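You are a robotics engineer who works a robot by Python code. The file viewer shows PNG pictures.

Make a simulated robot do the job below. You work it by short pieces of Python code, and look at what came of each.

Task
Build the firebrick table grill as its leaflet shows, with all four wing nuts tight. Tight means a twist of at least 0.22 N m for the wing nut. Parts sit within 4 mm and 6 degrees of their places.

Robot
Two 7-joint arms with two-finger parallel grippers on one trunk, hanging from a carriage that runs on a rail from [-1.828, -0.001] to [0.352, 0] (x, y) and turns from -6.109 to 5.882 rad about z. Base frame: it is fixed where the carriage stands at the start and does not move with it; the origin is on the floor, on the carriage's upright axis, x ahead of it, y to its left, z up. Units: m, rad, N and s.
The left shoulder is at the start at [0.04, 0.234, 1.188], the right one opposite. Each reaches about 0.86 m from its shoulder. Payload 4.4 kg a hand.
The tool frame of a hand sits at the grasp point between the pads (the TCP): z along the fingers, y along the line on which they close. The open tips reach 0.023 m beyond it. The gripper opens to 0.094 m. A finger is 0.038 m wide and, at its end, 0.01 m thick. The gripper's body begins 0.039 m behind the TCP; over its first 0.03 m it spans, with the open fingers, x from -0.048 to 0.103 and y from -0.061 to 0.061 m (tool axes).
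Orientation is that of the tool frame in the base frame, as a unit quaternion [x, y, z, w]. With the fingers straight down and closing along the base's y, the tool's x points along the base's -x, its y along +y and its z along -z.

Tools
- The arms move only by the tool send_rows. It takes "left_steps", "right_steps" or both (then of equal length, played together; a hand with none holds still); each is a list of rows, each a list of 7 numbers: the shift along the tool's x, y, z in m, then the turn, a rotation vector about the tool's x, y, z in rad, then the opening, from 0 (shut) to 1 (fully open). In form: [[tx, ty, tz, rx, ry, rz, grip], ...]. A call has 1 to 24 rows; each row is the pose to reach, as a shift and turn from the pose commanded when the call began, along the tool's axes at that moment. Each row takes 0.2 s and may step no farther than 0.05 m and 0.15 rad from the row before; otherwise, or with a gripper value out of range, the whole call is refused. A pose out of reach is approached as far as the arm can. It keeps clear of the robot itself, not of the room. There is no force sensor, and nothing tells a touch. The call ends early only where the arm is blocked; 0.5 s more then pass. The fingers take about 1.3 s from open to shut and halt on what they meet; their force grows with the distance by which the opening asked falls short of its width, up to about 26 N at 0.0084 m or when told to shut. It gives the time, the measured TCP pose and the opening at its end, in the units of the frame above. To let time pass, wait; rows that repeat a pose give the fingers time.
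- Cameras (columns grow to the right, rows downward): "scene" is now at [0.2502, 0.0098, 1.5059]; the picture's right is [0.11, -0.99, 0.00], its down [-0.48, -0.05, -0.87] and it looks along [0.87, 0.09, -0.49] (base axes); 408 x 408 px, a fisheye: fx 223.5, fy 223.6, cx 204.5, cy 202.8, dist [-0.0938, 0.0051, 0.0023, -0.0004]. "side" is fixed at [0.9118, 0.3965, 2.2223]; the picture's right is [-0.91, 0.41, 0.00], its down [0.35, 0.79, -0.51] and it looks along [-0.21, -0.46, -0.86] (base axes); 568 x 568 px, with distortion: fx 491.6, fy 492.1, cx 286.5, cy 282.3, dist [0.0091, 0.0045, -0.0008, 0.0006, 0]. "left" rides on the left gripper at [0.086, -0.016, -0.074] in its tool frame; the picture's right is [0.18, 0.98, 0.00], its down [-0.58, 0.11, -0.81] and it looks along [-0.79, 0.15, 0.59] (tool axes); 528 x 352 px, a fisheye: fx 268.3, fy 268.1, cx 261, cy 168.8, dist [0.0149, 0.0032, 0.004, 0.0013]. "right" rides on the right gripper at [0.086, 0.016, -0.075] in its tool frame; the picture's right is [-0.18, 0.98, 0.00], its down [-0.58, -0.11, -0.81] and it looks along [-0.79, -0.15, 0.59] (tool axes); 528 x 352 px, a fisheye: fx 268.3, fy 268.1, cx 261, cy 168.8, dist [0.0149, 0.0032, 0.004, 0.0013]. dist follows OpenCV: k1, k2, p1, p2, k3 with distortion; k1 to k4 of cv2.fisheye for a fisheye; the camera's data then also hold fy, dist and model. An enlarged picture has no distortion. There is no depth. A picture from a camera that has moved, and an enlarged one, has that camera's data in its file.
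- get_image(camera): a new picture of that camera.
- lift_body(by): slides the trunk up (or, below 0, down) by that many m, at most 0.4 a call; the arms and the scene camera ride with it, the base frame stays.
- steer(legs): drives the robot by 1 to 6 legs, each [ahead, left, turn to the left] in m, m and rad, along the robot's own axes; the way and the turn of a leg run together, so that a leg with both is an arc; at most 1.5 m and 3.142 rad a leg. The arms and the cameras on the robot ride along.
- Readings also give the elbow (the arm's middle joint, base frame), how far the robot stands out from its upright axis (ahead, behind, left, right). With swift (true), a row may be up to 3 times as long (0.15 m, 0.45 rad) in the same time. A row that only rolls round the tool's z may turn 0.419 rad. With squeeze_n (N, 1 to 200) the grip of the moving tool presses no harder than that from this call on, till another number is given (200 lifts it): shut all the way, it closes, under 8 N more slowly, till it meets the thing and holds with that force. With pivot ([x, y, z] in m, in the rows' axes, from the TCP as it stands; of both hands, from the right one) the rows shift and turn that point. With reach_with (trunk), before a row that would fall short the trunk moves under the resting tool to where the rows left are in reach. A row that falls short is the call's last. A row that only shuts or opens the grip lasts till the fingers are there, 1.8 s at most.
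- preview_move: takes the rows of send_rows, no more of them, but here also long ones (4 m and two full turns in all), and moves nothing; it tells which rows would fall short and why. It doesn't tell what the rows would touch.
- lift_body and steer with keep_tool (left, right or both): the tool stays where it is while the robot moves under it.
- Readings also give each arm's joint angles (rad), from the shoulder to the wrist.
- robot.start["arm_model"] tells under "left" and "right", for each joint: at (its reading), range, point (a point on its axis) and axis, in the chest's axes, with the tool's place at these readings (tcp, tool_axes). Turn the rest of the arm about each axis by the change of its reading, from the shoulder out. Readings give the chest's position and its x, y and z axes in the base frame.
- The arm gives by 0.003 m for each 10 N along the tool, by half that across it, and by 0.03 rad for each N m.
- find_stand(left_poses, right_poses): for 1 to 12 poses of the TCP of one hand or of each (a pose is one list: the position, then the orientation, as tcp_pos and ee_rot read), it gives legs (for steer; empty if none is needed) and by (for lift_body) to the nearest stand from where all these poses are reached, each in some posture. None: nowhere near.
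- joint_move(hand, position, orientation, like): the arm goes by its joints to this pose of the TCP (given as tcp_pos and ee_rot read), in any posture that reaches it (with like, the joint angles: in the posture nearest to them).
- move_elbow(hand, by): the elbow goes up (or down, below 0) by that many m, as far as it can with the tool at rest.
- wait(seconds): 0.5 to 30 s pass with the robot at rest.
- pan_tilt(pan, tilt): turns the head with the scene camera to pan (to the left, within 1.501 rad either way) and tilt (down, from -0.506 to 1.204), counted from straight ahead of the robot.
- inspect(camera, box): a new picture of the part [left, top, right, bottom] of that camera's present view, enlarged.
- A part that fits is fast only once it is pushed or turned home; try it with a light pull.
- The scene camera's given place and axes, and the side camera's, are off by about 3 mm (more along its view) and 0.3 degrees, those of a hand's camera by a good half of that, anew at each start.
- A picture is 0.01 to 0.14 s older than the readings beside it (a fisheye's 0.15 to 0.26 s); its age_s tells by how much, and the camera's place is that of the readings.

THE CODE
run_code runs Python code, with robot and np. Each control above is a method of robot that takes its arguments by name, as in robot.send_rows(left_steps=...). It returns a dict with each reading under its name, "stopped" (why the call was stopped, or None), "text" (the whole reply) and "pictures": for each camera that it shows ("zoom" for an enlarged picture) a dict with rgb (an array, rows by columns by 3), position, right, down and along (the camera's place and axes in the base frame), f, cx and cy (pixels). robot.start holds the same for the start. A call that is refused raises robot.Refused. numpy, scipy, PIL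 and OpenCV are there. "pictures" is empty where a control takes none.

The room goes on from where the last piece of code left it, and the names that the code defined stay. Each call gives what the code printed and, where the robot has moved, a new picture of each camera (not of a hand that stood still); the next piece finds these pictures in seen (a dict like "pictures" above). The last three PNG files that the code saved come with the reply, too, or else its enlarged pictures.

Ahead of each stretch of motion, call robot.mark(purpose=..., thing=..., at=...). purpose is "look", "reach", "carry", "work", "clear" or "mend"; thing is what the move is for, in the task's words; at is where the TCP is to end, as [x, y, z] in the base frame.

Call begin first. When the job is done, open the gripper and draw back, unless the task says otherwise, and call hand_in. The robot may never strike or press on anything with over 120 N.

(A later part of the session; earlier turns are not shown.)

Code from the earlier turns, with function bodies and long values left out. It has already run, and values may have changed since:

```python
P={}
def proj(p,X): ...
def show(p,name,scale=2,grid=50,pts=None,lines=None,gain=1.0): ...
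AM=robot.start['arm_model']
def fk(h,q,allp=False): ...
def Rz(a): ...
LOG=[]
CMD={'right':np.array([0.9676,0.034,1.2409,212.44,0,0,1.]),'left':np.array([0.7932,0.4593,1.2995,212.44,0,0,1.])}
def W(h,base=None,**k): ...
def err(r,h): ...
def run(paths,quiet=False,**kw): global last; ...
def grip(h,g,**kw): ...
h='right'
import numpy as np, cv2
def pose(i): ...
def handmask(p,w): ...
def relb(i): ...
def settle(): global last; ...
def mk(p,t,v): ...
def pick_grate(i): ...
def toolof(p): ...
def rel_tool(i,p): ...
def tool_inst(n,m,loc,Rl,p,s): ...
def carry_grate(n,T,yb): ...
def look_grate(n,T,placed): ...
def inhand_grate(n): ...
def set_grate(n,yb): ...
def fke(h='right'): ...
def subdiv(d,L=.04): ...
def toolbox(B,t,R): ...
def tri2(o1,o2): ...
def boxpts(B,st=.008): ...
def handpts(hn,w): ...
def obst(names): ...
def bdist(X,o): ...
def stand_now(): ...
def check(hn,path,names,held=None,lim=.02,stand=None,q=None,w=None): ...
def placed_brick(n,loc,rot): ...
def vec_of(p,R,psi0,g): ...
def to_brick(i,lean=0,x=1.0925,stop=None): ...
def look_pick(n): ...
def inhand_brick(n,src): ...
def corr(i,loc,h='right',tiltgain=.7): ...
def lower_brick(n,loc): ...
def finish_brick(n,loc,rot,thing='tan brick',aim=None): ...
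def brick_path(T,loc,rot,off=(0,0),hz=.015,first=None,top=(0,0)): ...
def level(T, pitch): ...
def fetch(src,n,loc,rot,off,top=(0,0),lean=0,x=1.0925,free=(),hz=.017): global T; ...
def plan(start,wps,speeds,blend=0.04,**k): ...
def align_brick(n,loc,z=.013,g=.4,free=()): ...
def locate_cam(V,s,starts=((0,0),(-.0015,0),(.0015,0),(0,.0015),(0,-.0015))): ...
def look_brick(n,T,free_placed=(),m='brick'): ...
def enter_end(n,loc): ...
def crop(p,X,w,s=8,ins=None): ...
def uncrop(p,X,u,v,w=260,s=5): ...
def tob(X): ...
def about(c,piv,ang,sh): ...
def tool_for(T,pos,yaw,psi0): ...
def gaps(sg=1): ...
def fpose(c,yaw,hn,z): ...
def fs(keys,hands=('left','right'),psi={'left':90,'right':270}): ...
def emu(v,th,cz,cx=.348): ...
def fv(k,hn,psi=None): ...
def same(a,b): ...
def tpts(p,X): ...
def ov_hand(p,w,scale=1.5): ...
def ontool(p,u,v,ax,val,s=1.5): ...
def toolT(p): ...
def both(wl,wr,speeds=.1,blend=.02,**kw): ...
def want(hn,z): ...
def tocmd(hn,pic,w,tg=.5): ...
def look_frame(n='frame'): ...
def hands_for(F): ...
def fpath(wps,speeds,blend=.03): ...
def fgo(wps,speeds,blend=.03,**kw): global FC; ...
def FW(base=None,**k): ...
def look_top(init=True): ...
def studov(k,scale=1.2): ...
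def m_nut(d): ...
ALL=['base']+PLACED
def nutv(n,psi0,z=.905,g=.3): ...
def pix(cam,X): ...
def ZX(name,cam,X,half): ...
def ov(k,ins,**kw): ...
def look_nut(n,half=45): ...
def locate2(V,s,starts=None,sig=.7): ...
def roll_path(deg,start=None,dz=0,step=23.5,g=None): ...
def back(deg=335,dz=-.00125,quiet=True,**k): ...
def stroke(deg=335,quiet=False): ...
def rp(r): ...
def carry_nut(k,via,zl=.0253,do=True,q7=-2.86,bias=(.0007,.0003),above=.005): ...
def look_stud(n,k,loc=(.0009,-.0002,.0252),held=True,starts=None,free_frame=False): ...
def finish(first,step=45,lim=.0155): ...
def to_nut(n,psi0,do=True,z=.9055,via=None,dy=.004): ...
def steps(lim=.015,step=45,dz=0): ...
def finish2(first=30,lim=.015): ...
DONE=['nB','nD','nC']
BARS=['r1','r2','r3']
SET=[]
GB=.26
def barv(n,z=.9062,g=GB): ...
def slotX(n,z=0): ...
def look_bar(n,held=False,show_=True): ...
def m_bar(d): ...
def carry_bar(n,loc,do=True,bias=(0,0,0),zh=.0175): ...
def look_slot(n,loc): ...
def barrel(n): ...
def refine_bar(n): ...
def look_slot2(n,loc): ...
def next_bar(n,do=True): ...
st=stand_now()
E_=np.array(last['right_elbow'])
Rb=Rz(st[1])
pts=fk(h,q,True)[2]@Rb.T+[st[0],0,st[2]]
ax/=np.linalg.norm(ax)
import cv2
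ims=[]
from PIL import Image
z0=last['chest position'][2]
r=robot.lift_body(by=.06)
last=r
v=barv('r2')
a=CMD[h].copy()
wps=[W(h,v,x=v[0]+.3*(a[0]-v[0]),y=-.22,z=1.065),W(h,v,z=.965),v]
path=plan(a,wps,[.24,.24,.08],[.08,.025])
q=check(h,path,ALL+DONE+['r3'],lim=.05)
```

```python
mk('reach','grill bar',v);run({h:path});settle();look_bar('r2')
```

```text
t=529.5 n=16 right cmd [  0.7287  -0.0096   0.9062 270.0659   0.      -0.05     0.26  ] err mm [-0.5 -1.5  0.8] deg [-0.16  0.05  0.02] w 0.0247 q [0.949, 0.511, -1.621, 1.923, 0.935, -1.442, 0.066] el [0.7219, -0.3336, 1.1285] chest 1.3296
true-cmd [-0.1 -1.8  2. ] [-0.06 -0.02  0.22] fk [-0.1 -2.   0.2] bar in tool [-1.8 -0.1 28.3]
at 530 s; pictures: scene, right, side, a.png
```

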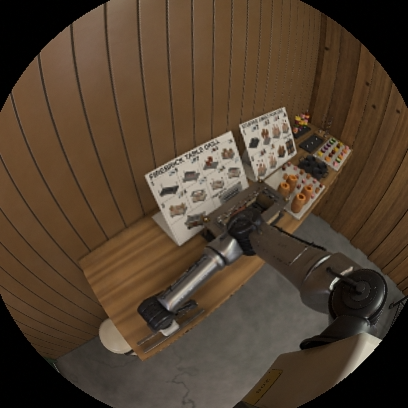

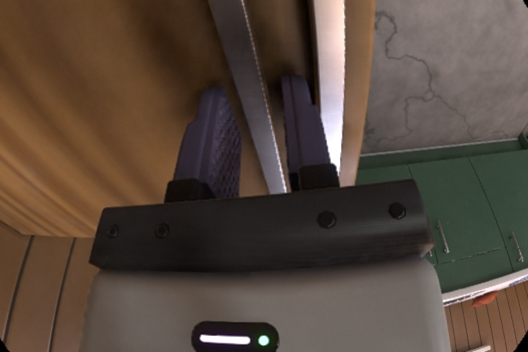

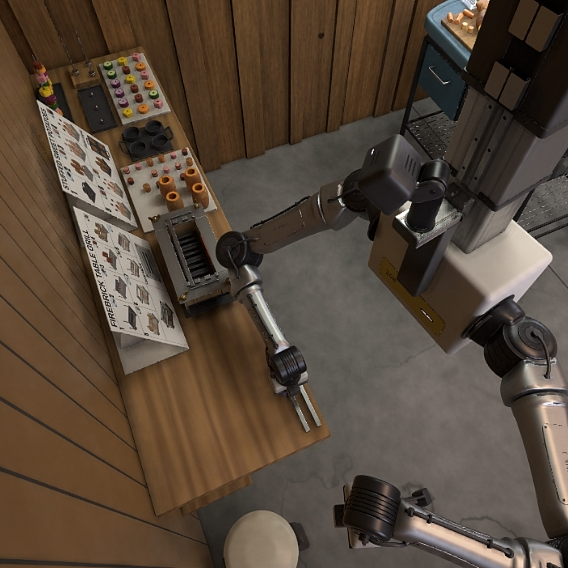

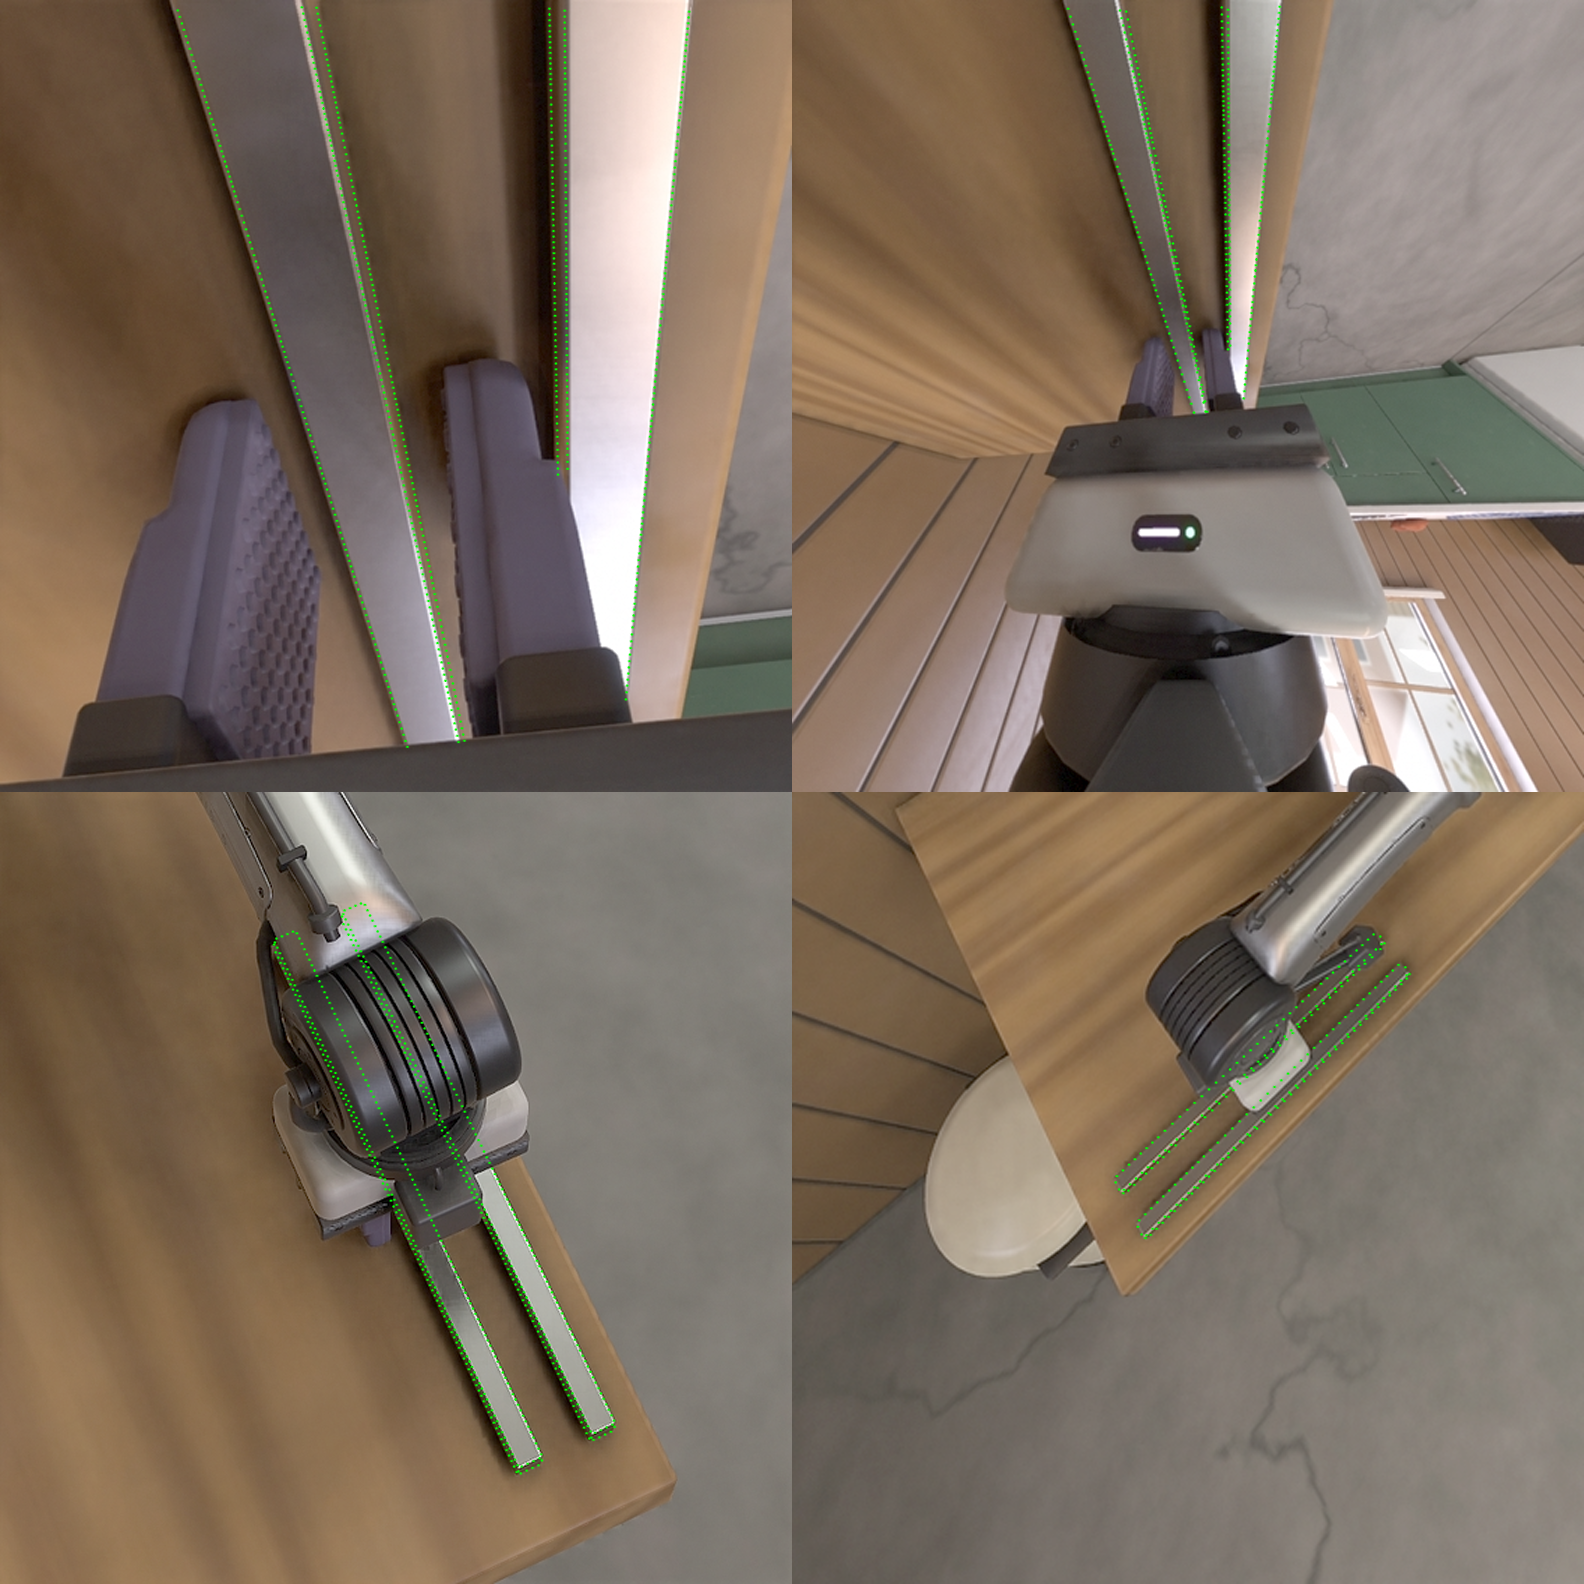

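```python
r=grip(h,0,quiet=True);print(r['right_width']);assert .007<r['right_width']<.014
LOC=np.array([-.001,-.0002,.0272])
ALL.remove('r1')
p=carry_bar('r2',LOC,zh=.018)
look_slot2('r2',LOC)
```

```text
0.0117
ikerr 0.000 q [ 1.1   1.5  -1.44  1.72  1.49 -1.24 -1.15] n 16 ['fing-table 12@0', 'fing-r1 13@15', 'fing-r3 13@0', 'held-table 8@0', 'held-FR 6@15', 'held-r1 20@15']
16
t=534.3 n=16 right cmd [  0.8337  -0.4911   1.0388 268.5616   0.      -0.05     0.    ] err mm [-2.  -0.5 -0.8] deg [ 0.    0.21 -0.18] w 0.0117 q [1.019, 1.503, -1.356, 1.721, 1.482, -1.248, -1.147] el [0.5353, -0.5827, 1.3067] chest 1.3301
[(1070, [-0.7, -0.8, -0.4]), (1027, [-0.8, -0.6, 0.1]), (687, [-1.5, -2.1, 0.2])]
true-cmd [-0.3 -1.  -1.7] [-0.09  0.26  0.29] fk [-1.5 -1.2 -1.3]
r2 +y end, middle, -y end rel. slot [[-0.4, -0.9, 15.3], [-0.5, -0.9, 14.8], [-0.7, -0.9, 14.2]]
k1:r2 108/148 0.2;
r2 +y end, middle, -y end rel. slot [[-0.4, -0.9, 15.4], [-0.5, -0.9, 14.7], [-0.5, -0.9, 14.0]]
scene stop [ 0.7 -0.5 -1.1  0.2 -0.1  0.7]
k1:r2 120/148 0.1; ksp:r2 142/151 0.9; kcp:r2 88/111 0.3; kcm:r2 31/108 0.3;
r2 +y end, middle, -y end rel. slot [[-0.3, -1.0, 14.4], [-0.4, -1.0, 14.2], [-0.6, -1.0, 13.9]]
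at 535 s; pictures: scene, right, side, a.png
```

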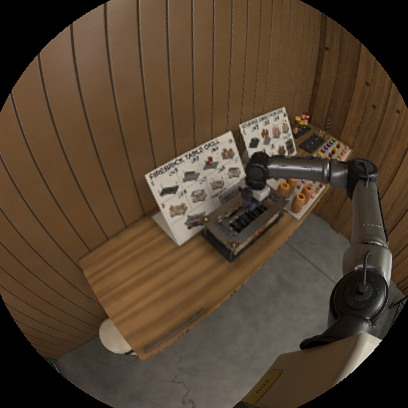

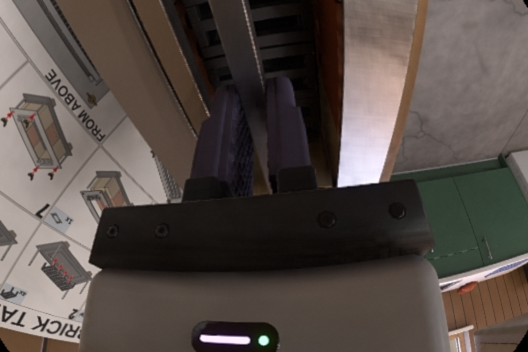

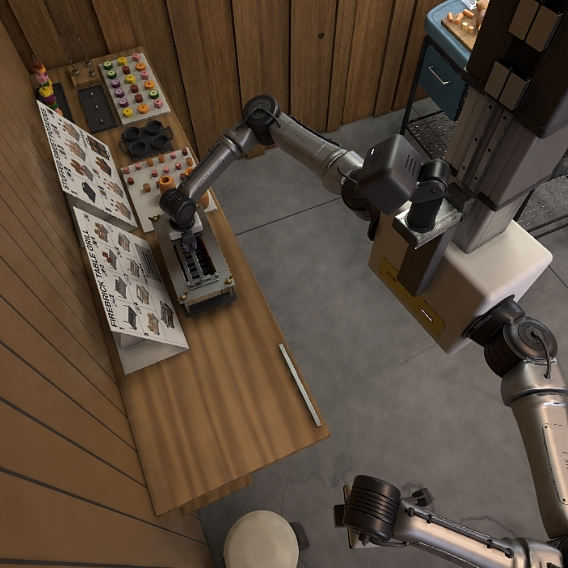

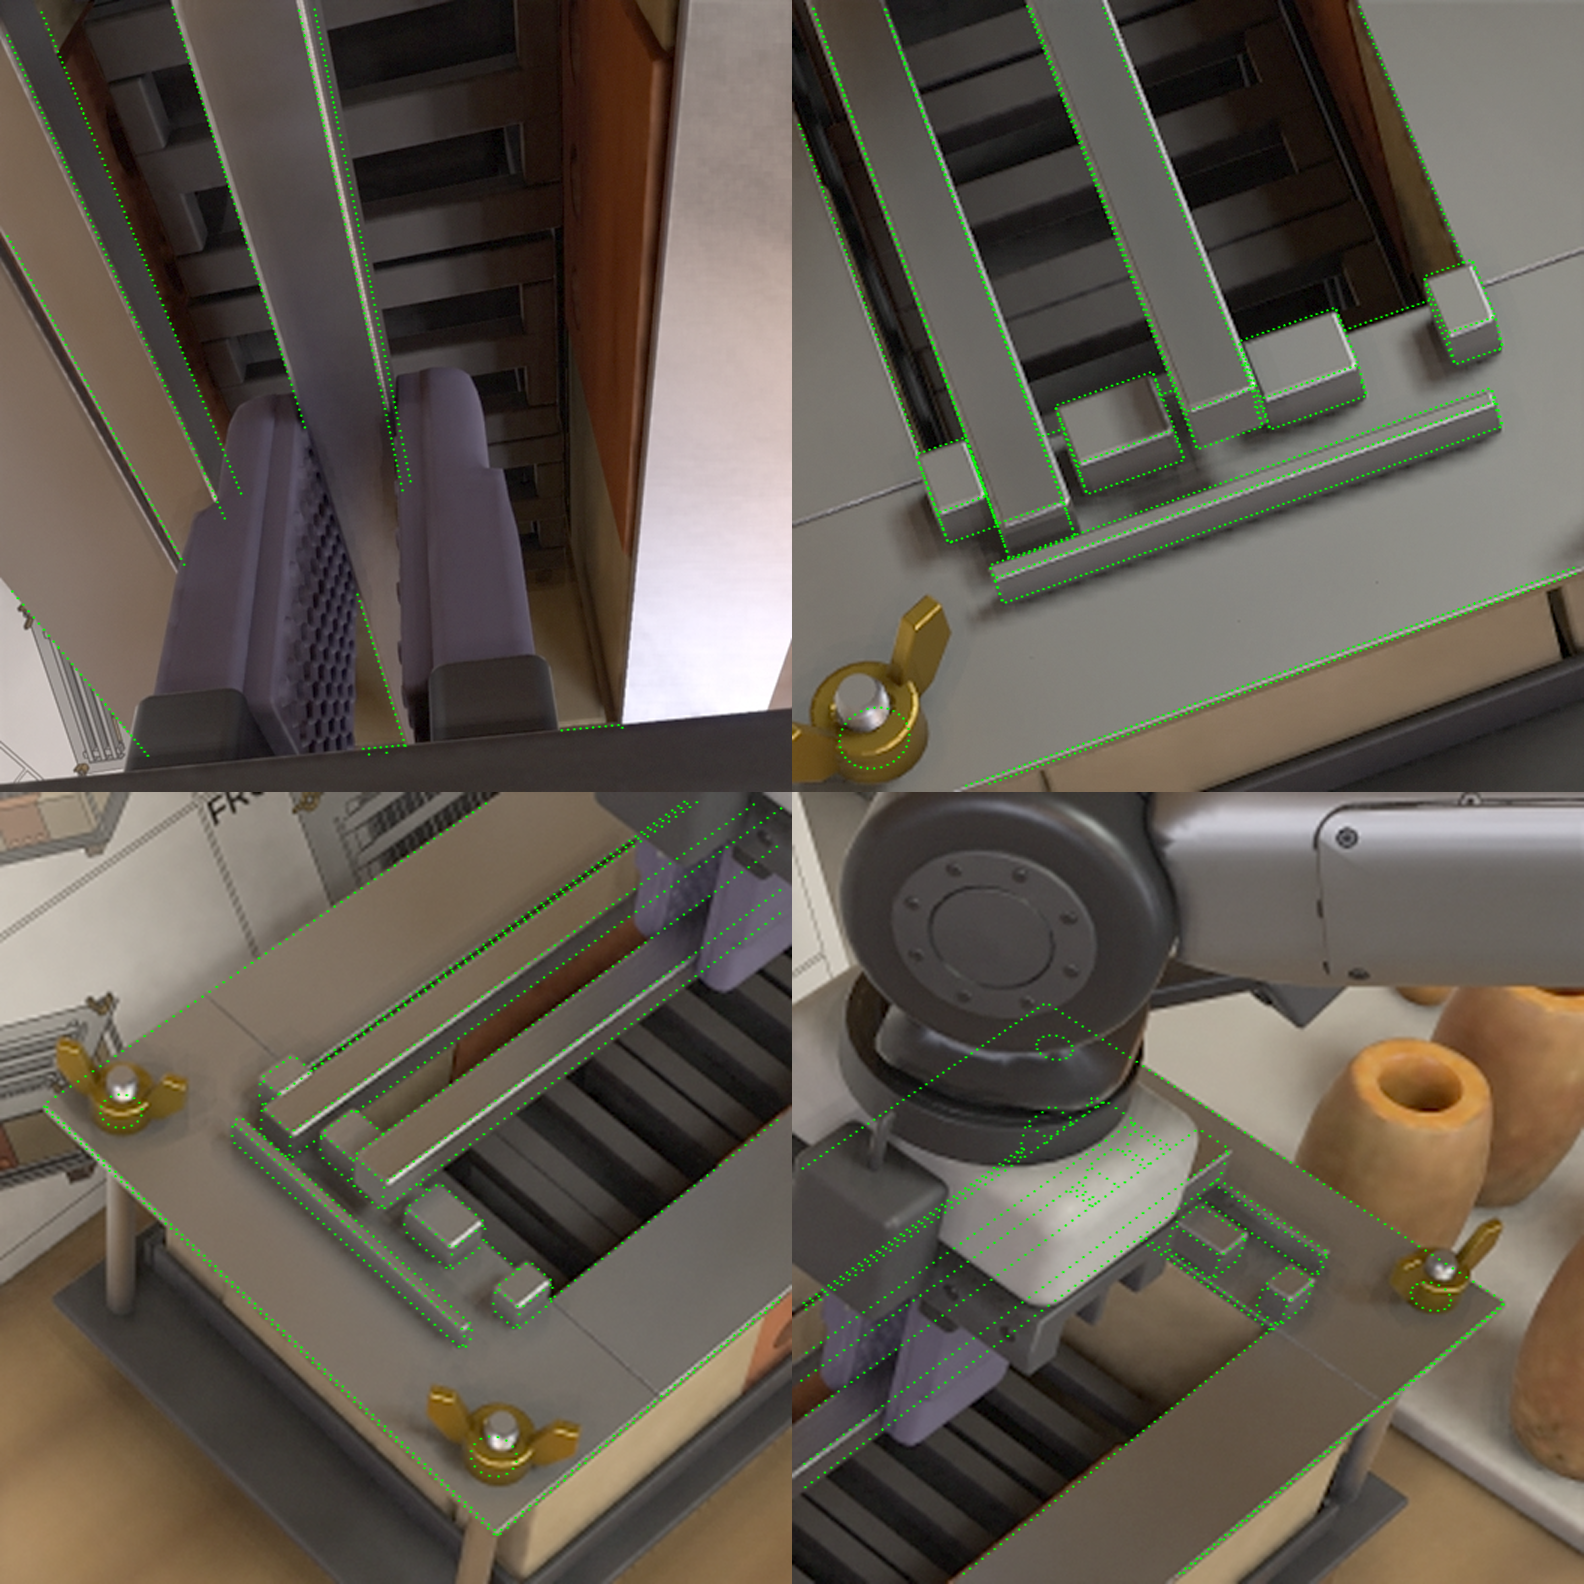

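```python
a=W(h,dx=.0001,dy=.0008,dz=-.003);P_=np.array([a,W(h,a,dz=-.005),W(h,a,dz=-.010),W(h,a,dz=-.0128)])
run({h:P_});settle();look_slot2('r2',LOC)
```

```text
t=535.9 n=4 right cmd [  0.8338  -0.4903   1.023  268.5616   0.      -0.05     0.    ] err mm [-0.7 -1.   1.1] deg [-0.16  0.21 -0.18] w 0.0117 q [1.0, 1.484, -1.367, 1.703, 1.47, -1.22, -1.14] el [0.5424, -0.58, 1.3015] chest 1.3307
[(929, [-0.7, -0.6, 0.5]), (910, [-0.3, -0.8, 0.5]), (768, [0.3, -0.2, 0.2])]
true-cmd [ 1.5 -1.   0.8] [-0.1   0.02  0.21] fk [ 0.3 -1.6  1.6]
r2 +y end, middle, -y end rel. slot [[1.7, -0.2, 1.6], [1.5, -0.2, 1.5], [1.3, -0.2, 1.5]]
k1:r2 105/148 0.2;
r2 +y end, middle, -y end rel. slot [[1.7, -0.2, 1.6], [1.6, -0.2, 1.4], [1.5, -0.2, 1.3]]
scene stop [ 0.5 -0.6 -0.8 -0.3  0.2  0.4]
k1:r2 122/150 0.1; ksp:r2 149/150 0.7; kcp:r2 66/105 0.2; kcm:r2 20/102 0.7;
r2 +y end, middle, -y end rel. slot [[1.9, 0.4, 0.6], [1.7, 0.4, 0.8], [1.5, 0.4, 1.0]]
at 536 s; pictures: scene, right, side, a.png
```

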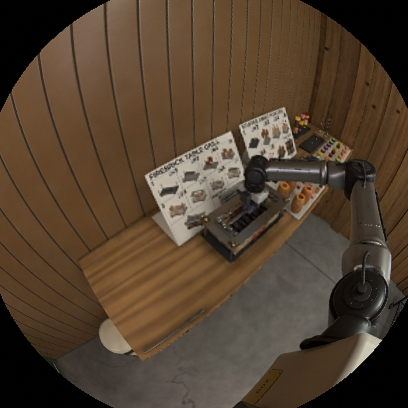

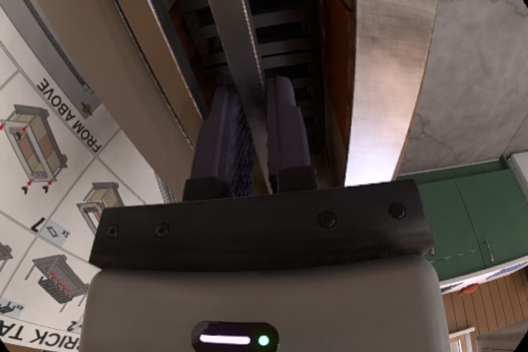

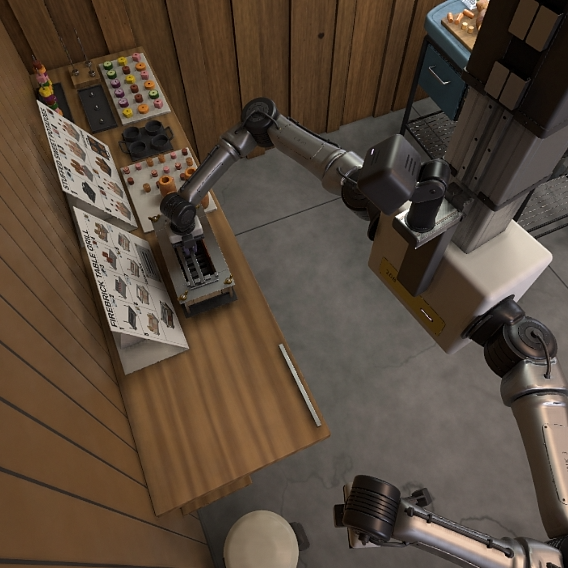

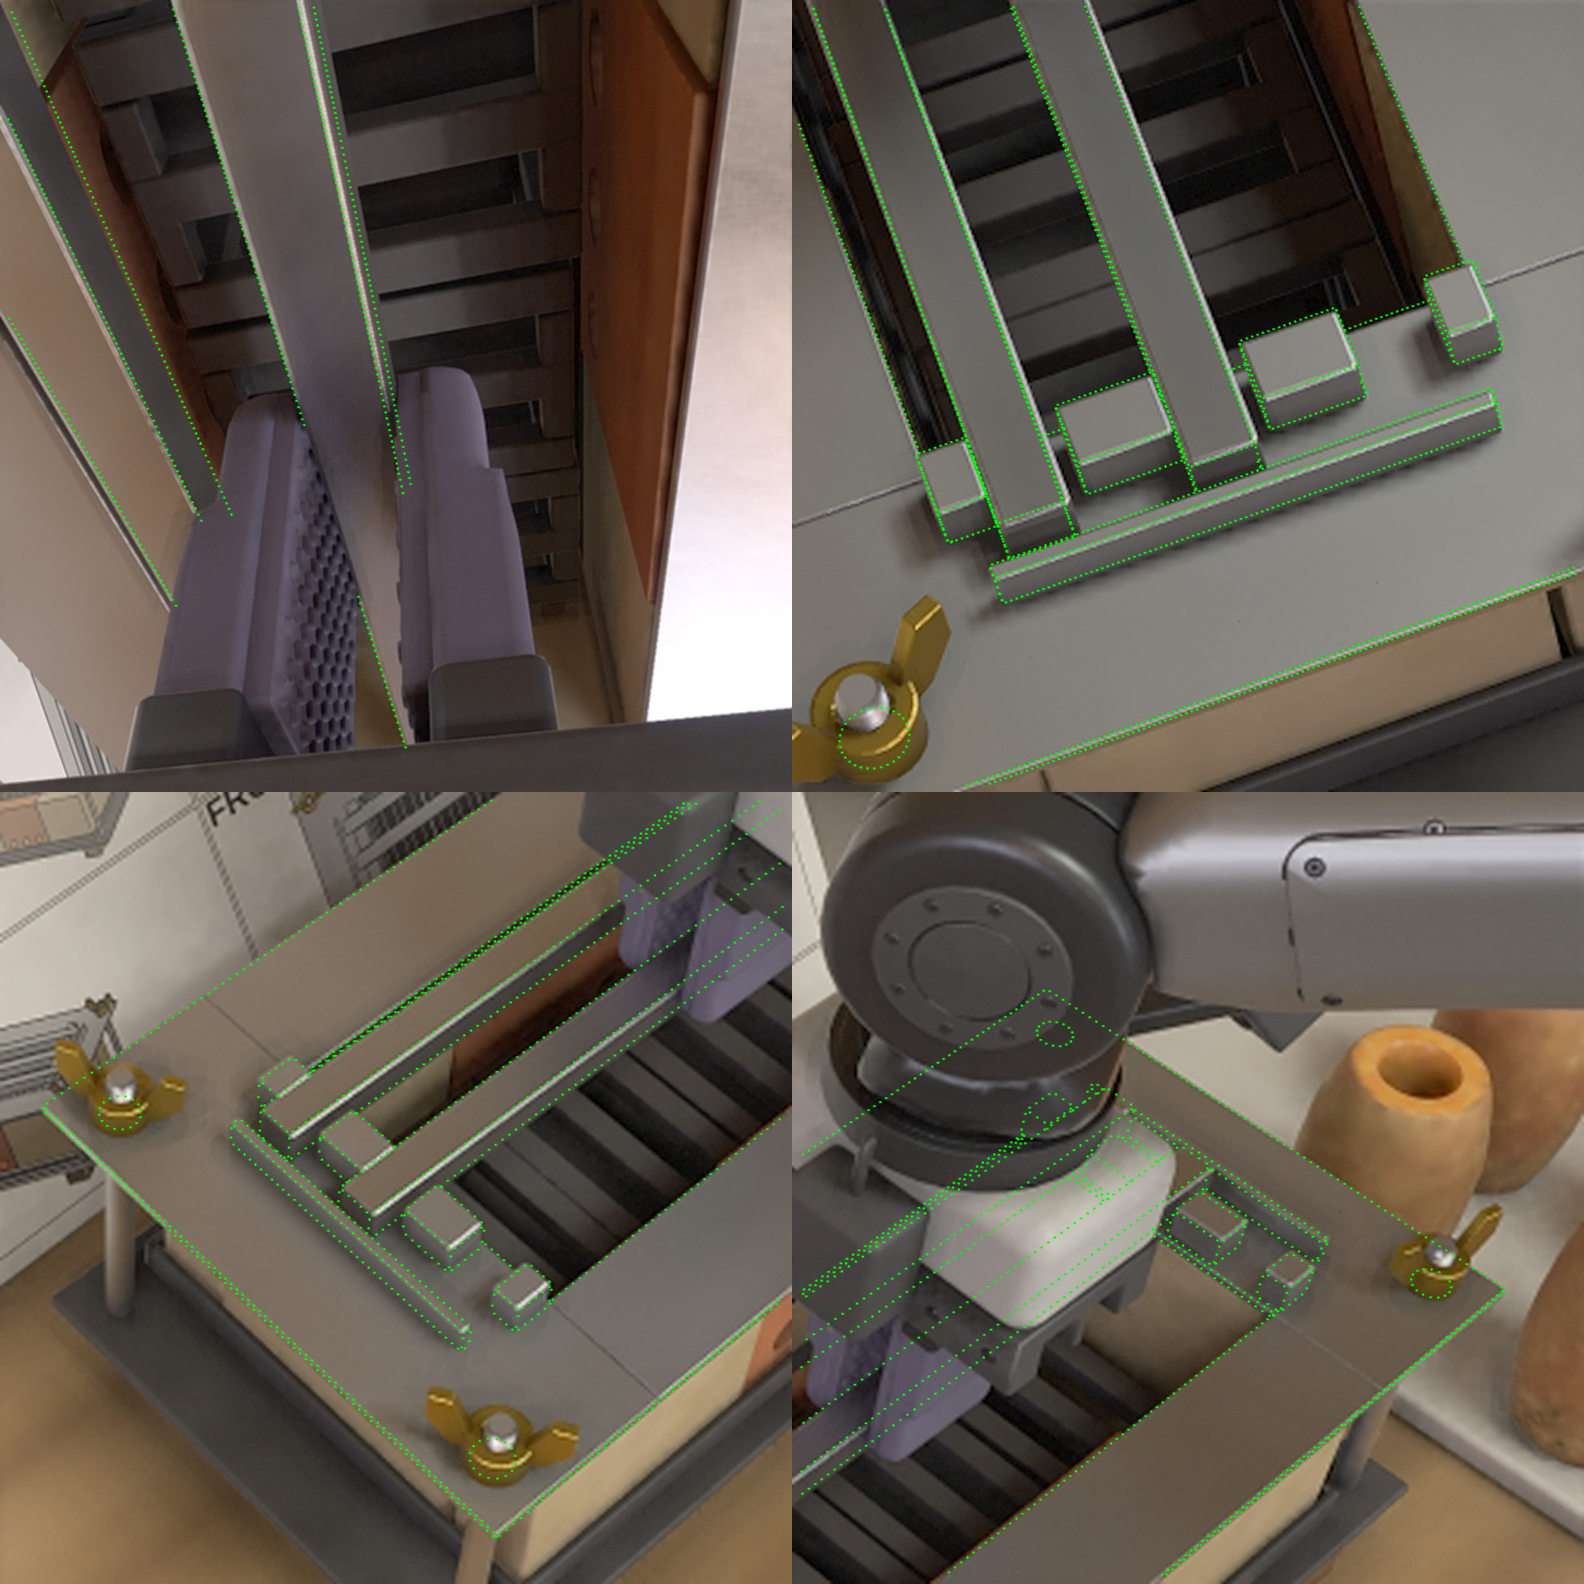

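```python
SET.append('r2')
v=barv('r3');v[1]+=.001;a=W(h,g=.21)
wps=[W(h,a,z=1.066),W(h,v,x=v[0]+.3*(a[0]-v[0]),y=-.22,z=1.06),W(h,v,z=.965),v]
path=np.vstack([a,plan(a,wps,[.12,.24,.24,.08],[.015,.08,.025])])
q=check(h,path,ALL+DONE+SET,lim=.04)
mk('clear','grill bar',wps[0]);run({h:path[:1]},quiet=True)
mk('reach','grill bar',v);run({h:path[1:]});settle();look_bar('r3')
```

```text
ikerr 0.000 q [ 0.85  0.51 -1.57  2.    0.86 -1.52  0.11] n 18 ['fing-table 3@17', 'fing-base 28@6', 'fing-B5 28@0', 'fing-B7 24@0', 'fing-B4 40@0', 'fing-B3 40@0', 'fing-FR 26@0', 'fing-nA 25@6', 'fing-r1 6@0', 'fing-r2 3@0']
t=541.0 n=17 right cmd [  0.6947  -0.0086   0.9062 270.0721   0.      -0.05     0.26  ] err mm [-1.1 -0.9  1.1] deg [ 0.    0.05 -0.23] w 0.0238 q [0.911, 0.508, -1.635, 2.002, 0.883, -1.477, 0.145] el [0.7168, -0.3317, 1.1192] chest 1.3305
true-cmd [-1.3 -1.5  4.1] [-0.2   0.1   0.34] fk [-1.1 -1.5  1.2] bar in tool [-0.4 -1.5 30.3]
at 541 s; pictures: scene, right, side, a.png
```

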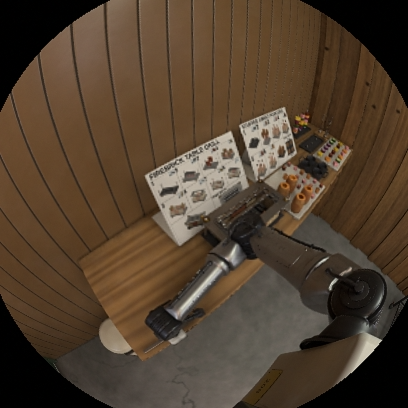

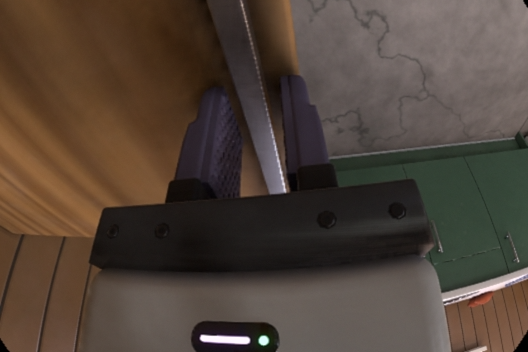

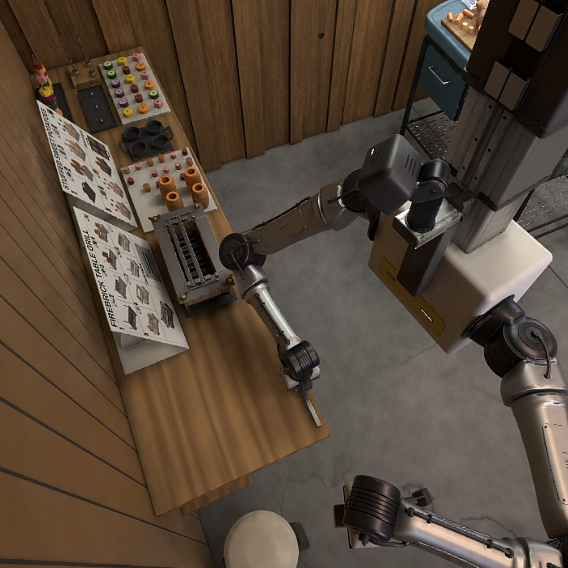

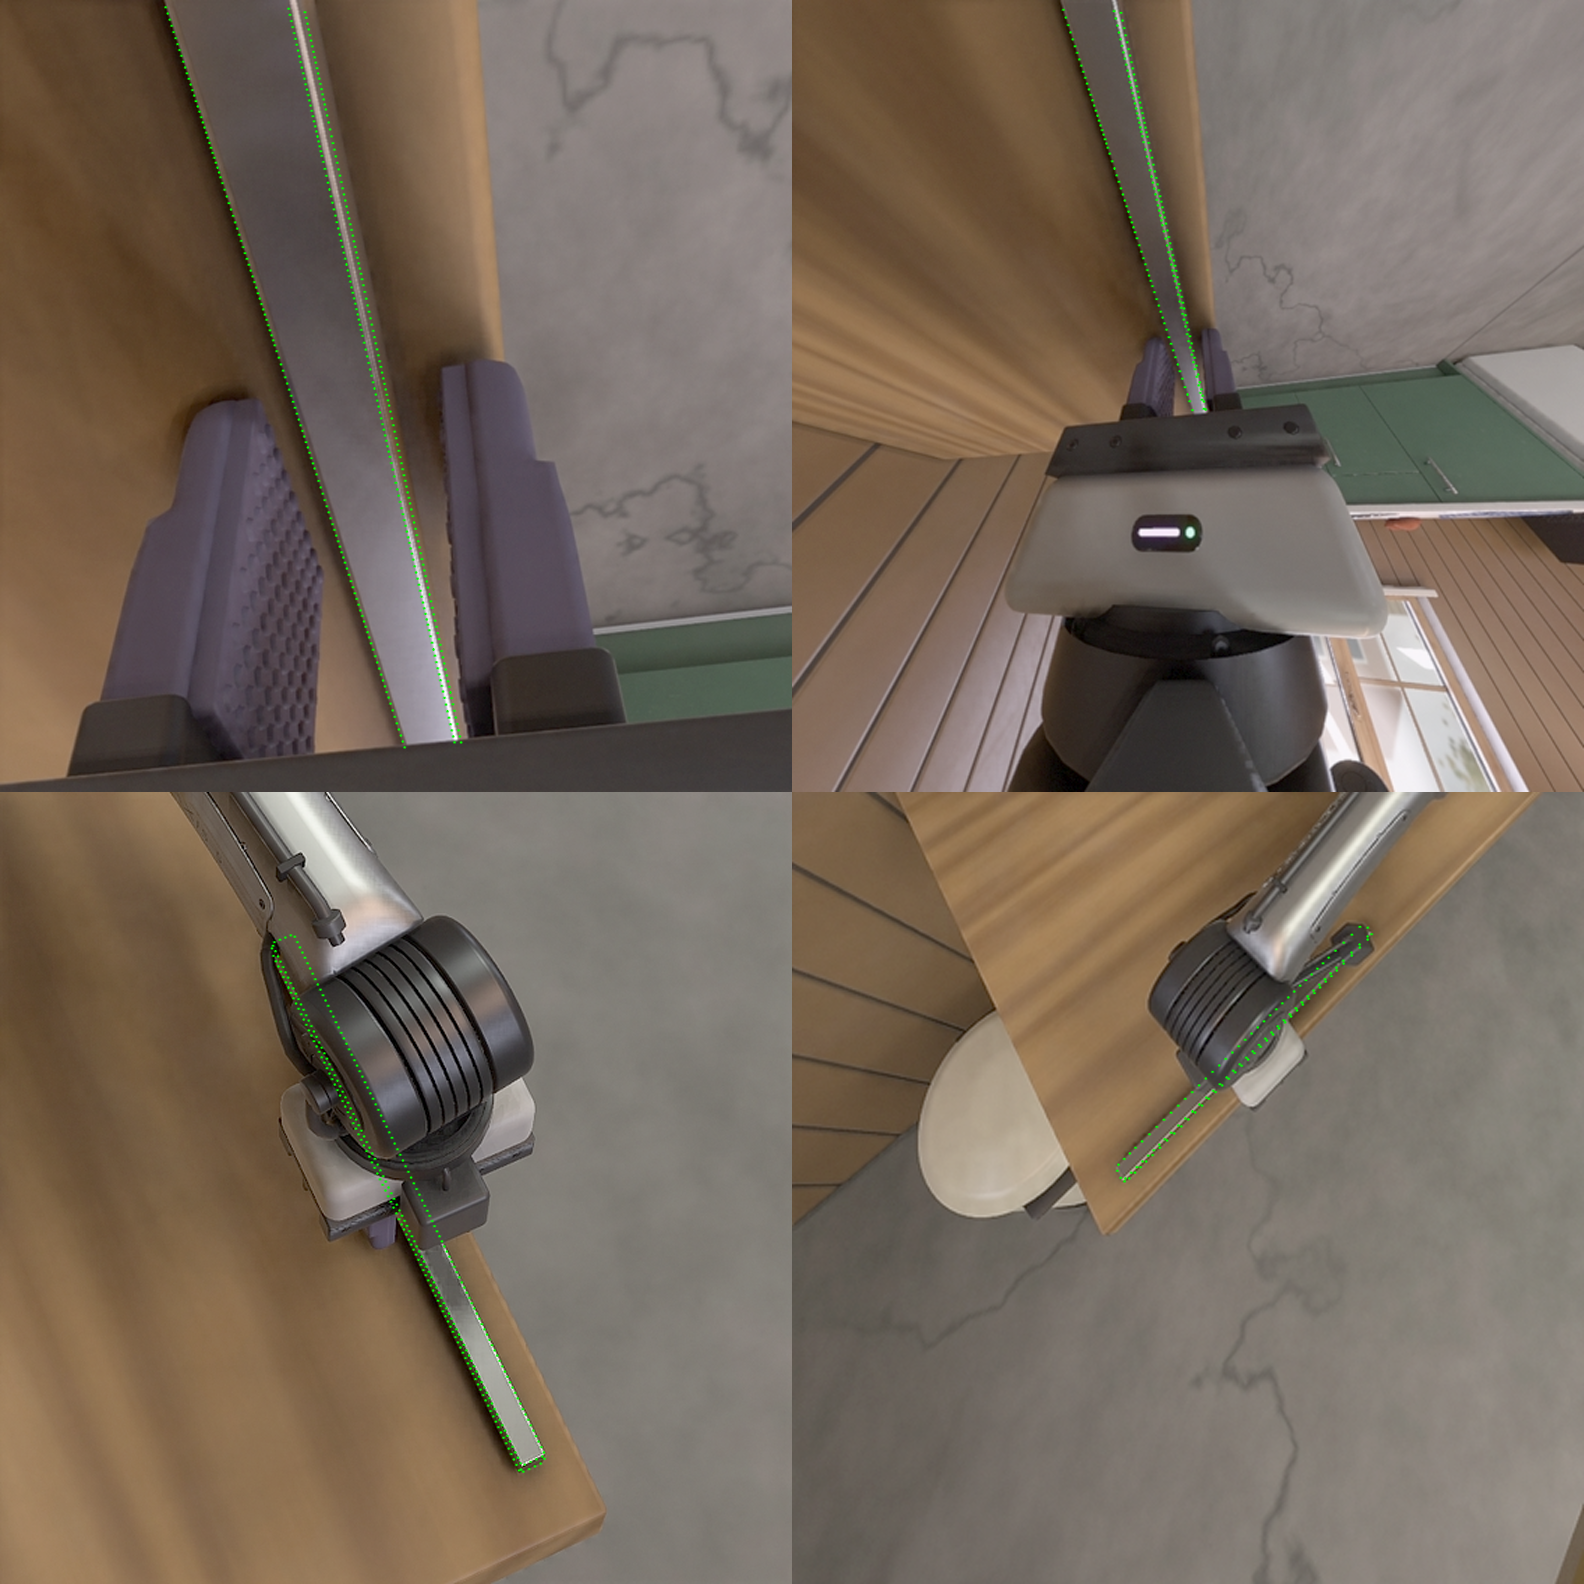

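```python
r=grip(h,0,quiet=True);print(r['right_width']);assert .007<r['right_width']<.014
LOC=np.array([.0002,-.0002,.0277])
p=carry_bar('r3',LOC,zh=.018,bias=(.0005,-.0003,0))
look_slot2('r3',LOC)
```

```text
0.0118
ikerr 0.000 q [ 1.07  1.58 -1.45  1.83  1.47 -1.21 -1.11] n 16 ['fing-table 12@0', 'fing-r2 15@15', 'held-table 7@0', 'held-FR 6@15']
16
t=546.0 n=16 right cmd [  0.8022  -0.4888   1.0394 268.5616   0.      -0.05     0.    ] err mm [-1.6 -1.5 -0. ] deg [-0.08 -0.19 -0.02] w 0.0118 q [0.991, 1.581, -1.363, 1.831, 1.473, -1.208, -1.11] el [0.5127, -0.589, 1.3209] chest 1.3296
[(892, [-1.1, -2.3, -0.1]), (757, [-0.6, -0.6, 1.1]), (731, [-1.7, -1.9, 0.7])]
true-cmd [ 1.  -1.2 -0.1] [0.14 0.08 0.06] fk [-0.9 -0.7  1.1]
r3 +y end, middle, -y end rel. slot [[0.1, -0.8, 16.6], [0.4, -0.8, 16.4], [0.7, -0.8, 16.2]]
k1:r3 119/151 0.2;
r3 +y end, middle, -y end rel. slot [[0.0, -0.8, 16.5], [0.5, -0.8, 16.4], [0.9, -0.8, 16.3]]
scene stop [ 0.4 -0.7 -1.1 -0.3  0.1 -0.1]
k1:r3 139/149 0.4; ksp:r3 131/144 0.9; kcp:r3 89/103 0.4; kcm:r3 44/120 0.6;
r3 +y end, middle, -y end rel. slot [[-0.1, -1.3, 15.8], [0.3, -1.3, 16.2], [0.7, -1.3, 16.5]]
at 547 s; pictures: scene, right, side, a.png
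```

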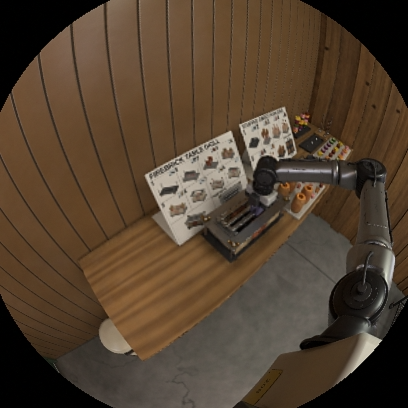

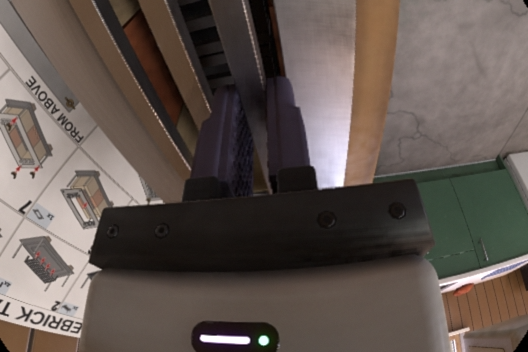

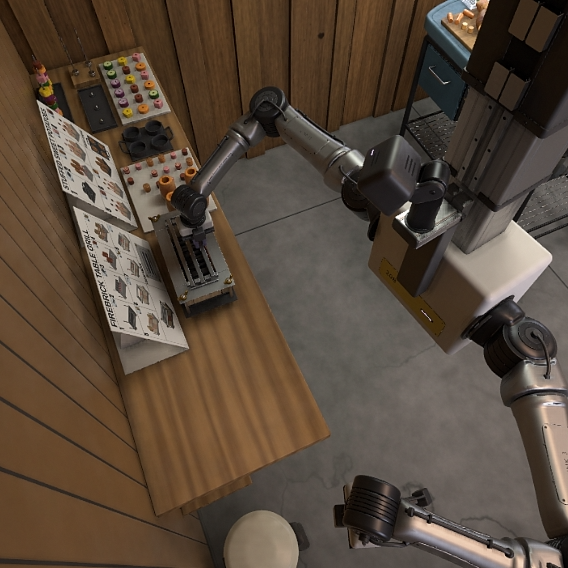

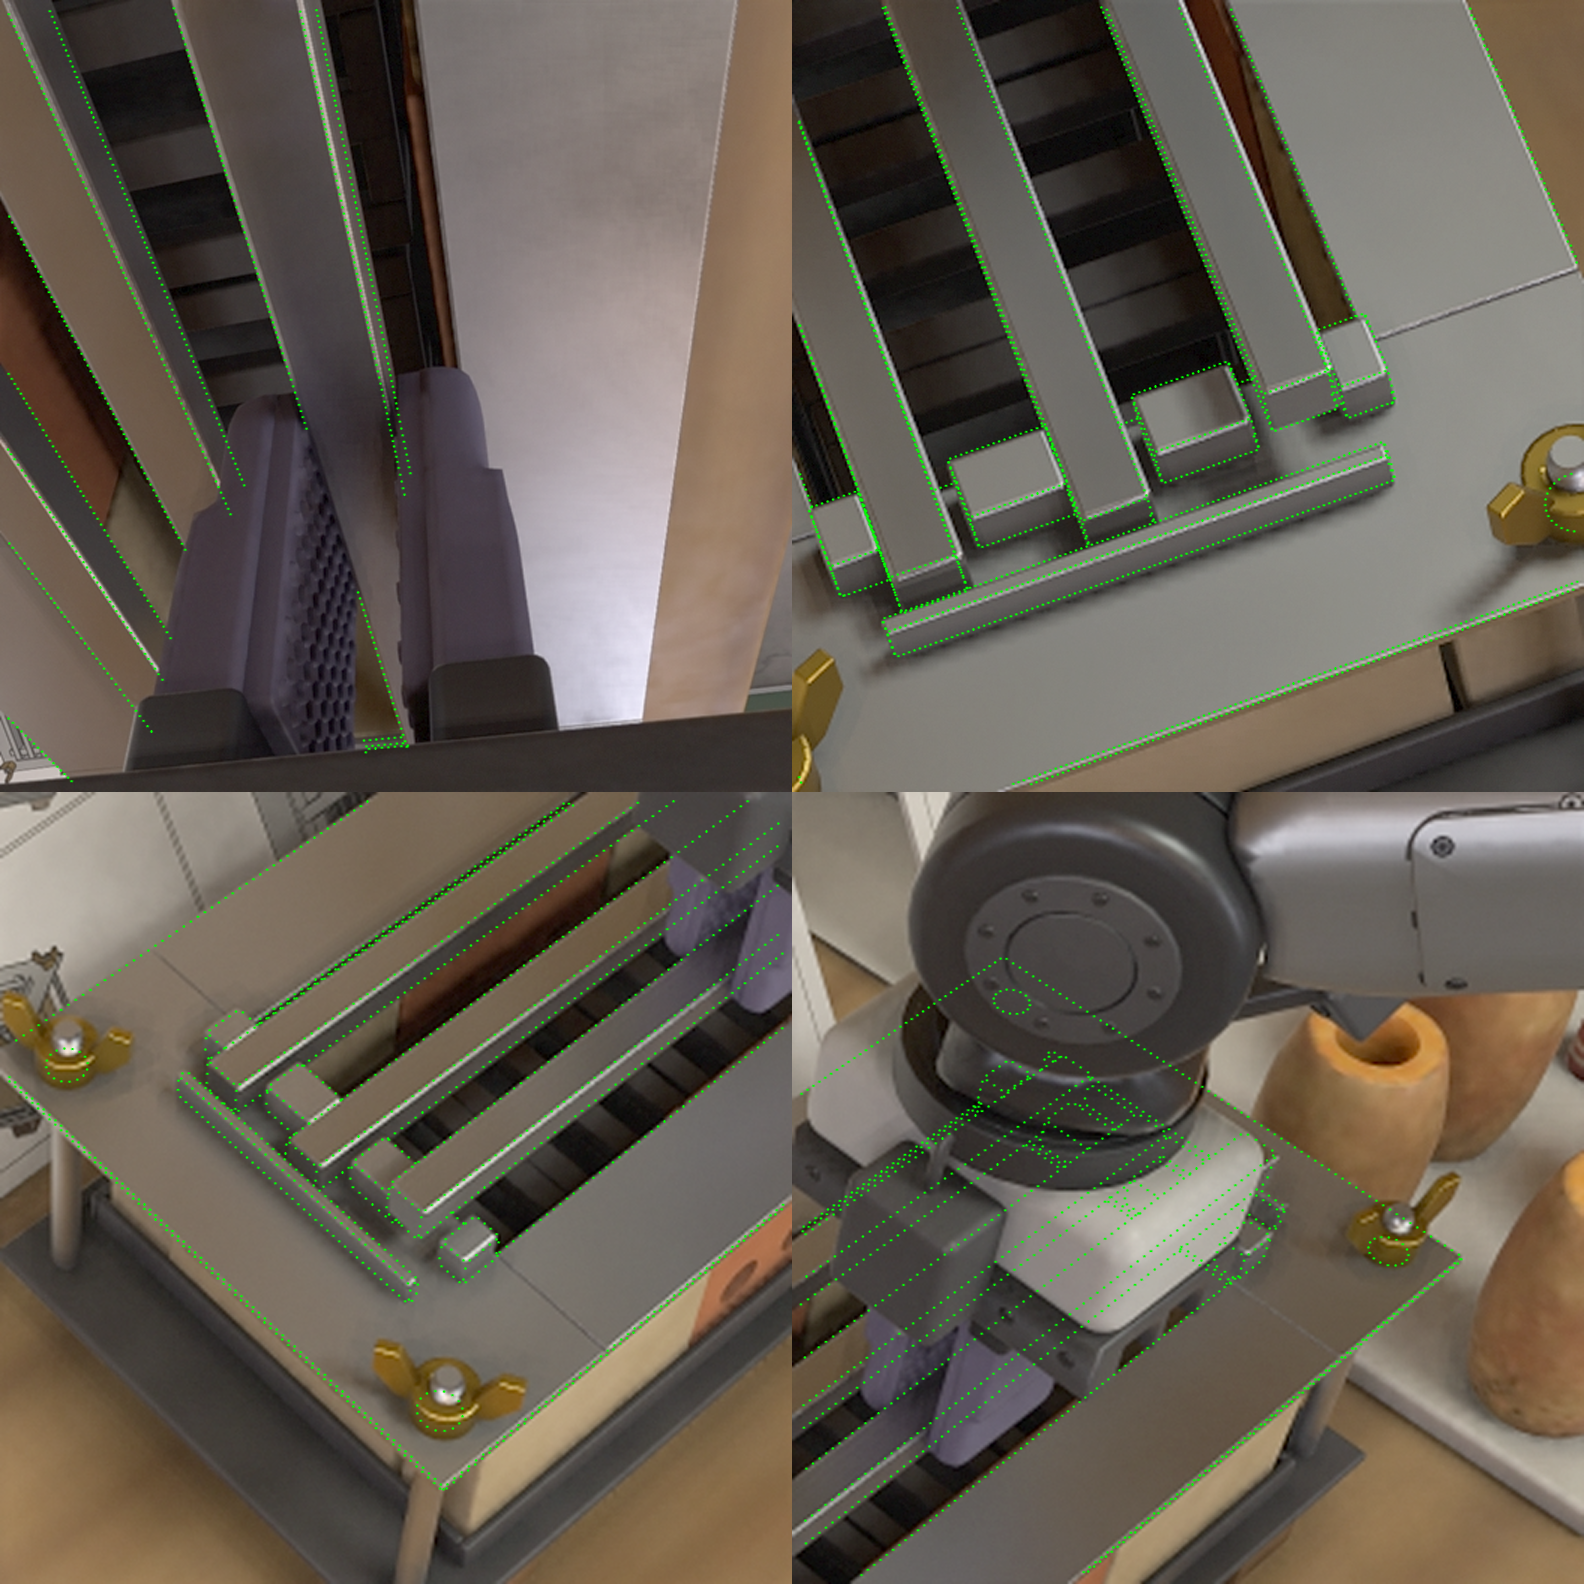

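```python
a=W(h,dx=-.0008,dy=.001,dz=-.003);P_=np.array([a,W(h,a,dz=-.005),W(h,a,dz=-.010),W(h,a,dz=-.0132)])
run({h:P_});settle();look_slot2('r3',LOC)
```

```text
t=547.6 n=4 right cmd [  0.8014  -0.4878   1.0232 268.5616   0.      -0.05     0.    ] err mm [-0.1 -0.6  7.5] deg [ 0.4  -0.2   0.14] w 0.0118 q [0.974, 1.573, -1.374, 1.824, 1.473, -1.178, -1.11] el [0.5131, -0.5898, 1.3185] chest 1.3282
[(656, [-0.9, -0.3, 0.1]), (646, [0.0, -0.2, -0.7]), (642, [-0.9, -0.3, 0.6])]
true-cmd [ 2.3 -1.2  5.6] [0.07 0.54 0.03] fk [-0.9 -1.5  5.9]
r3 +y end, middle, -y end rel. slot [[0.7, 0.4, 7.0], [0.9, 0.4, 5.9], [1.1, 0.4, 4.7]]
k1:r3 108/150 0.4;
r3 +y end, middle, -y end rel. slot [[1.4, 0.4, 7.5], [1.1, 0.4, 5.8], [0.8, 0.4, 4.0]]
scene stop [ 0.5 -0.7 -1.  -0.3  0.   0. ]
k1:r3 139/148 0.7; ksp:r3 65/159 0.3; kcp:r3 70/107 0.9; kcm:r3 26/114 0.8;
r3 +y end, middle, -y end rel. slot [[0.1, 1.8, 8.9], [0.6, 1.8, 6.0], [1.1, 1.8, 3.1]]
at 548 s; pictures: scene, right, side, a.png
```

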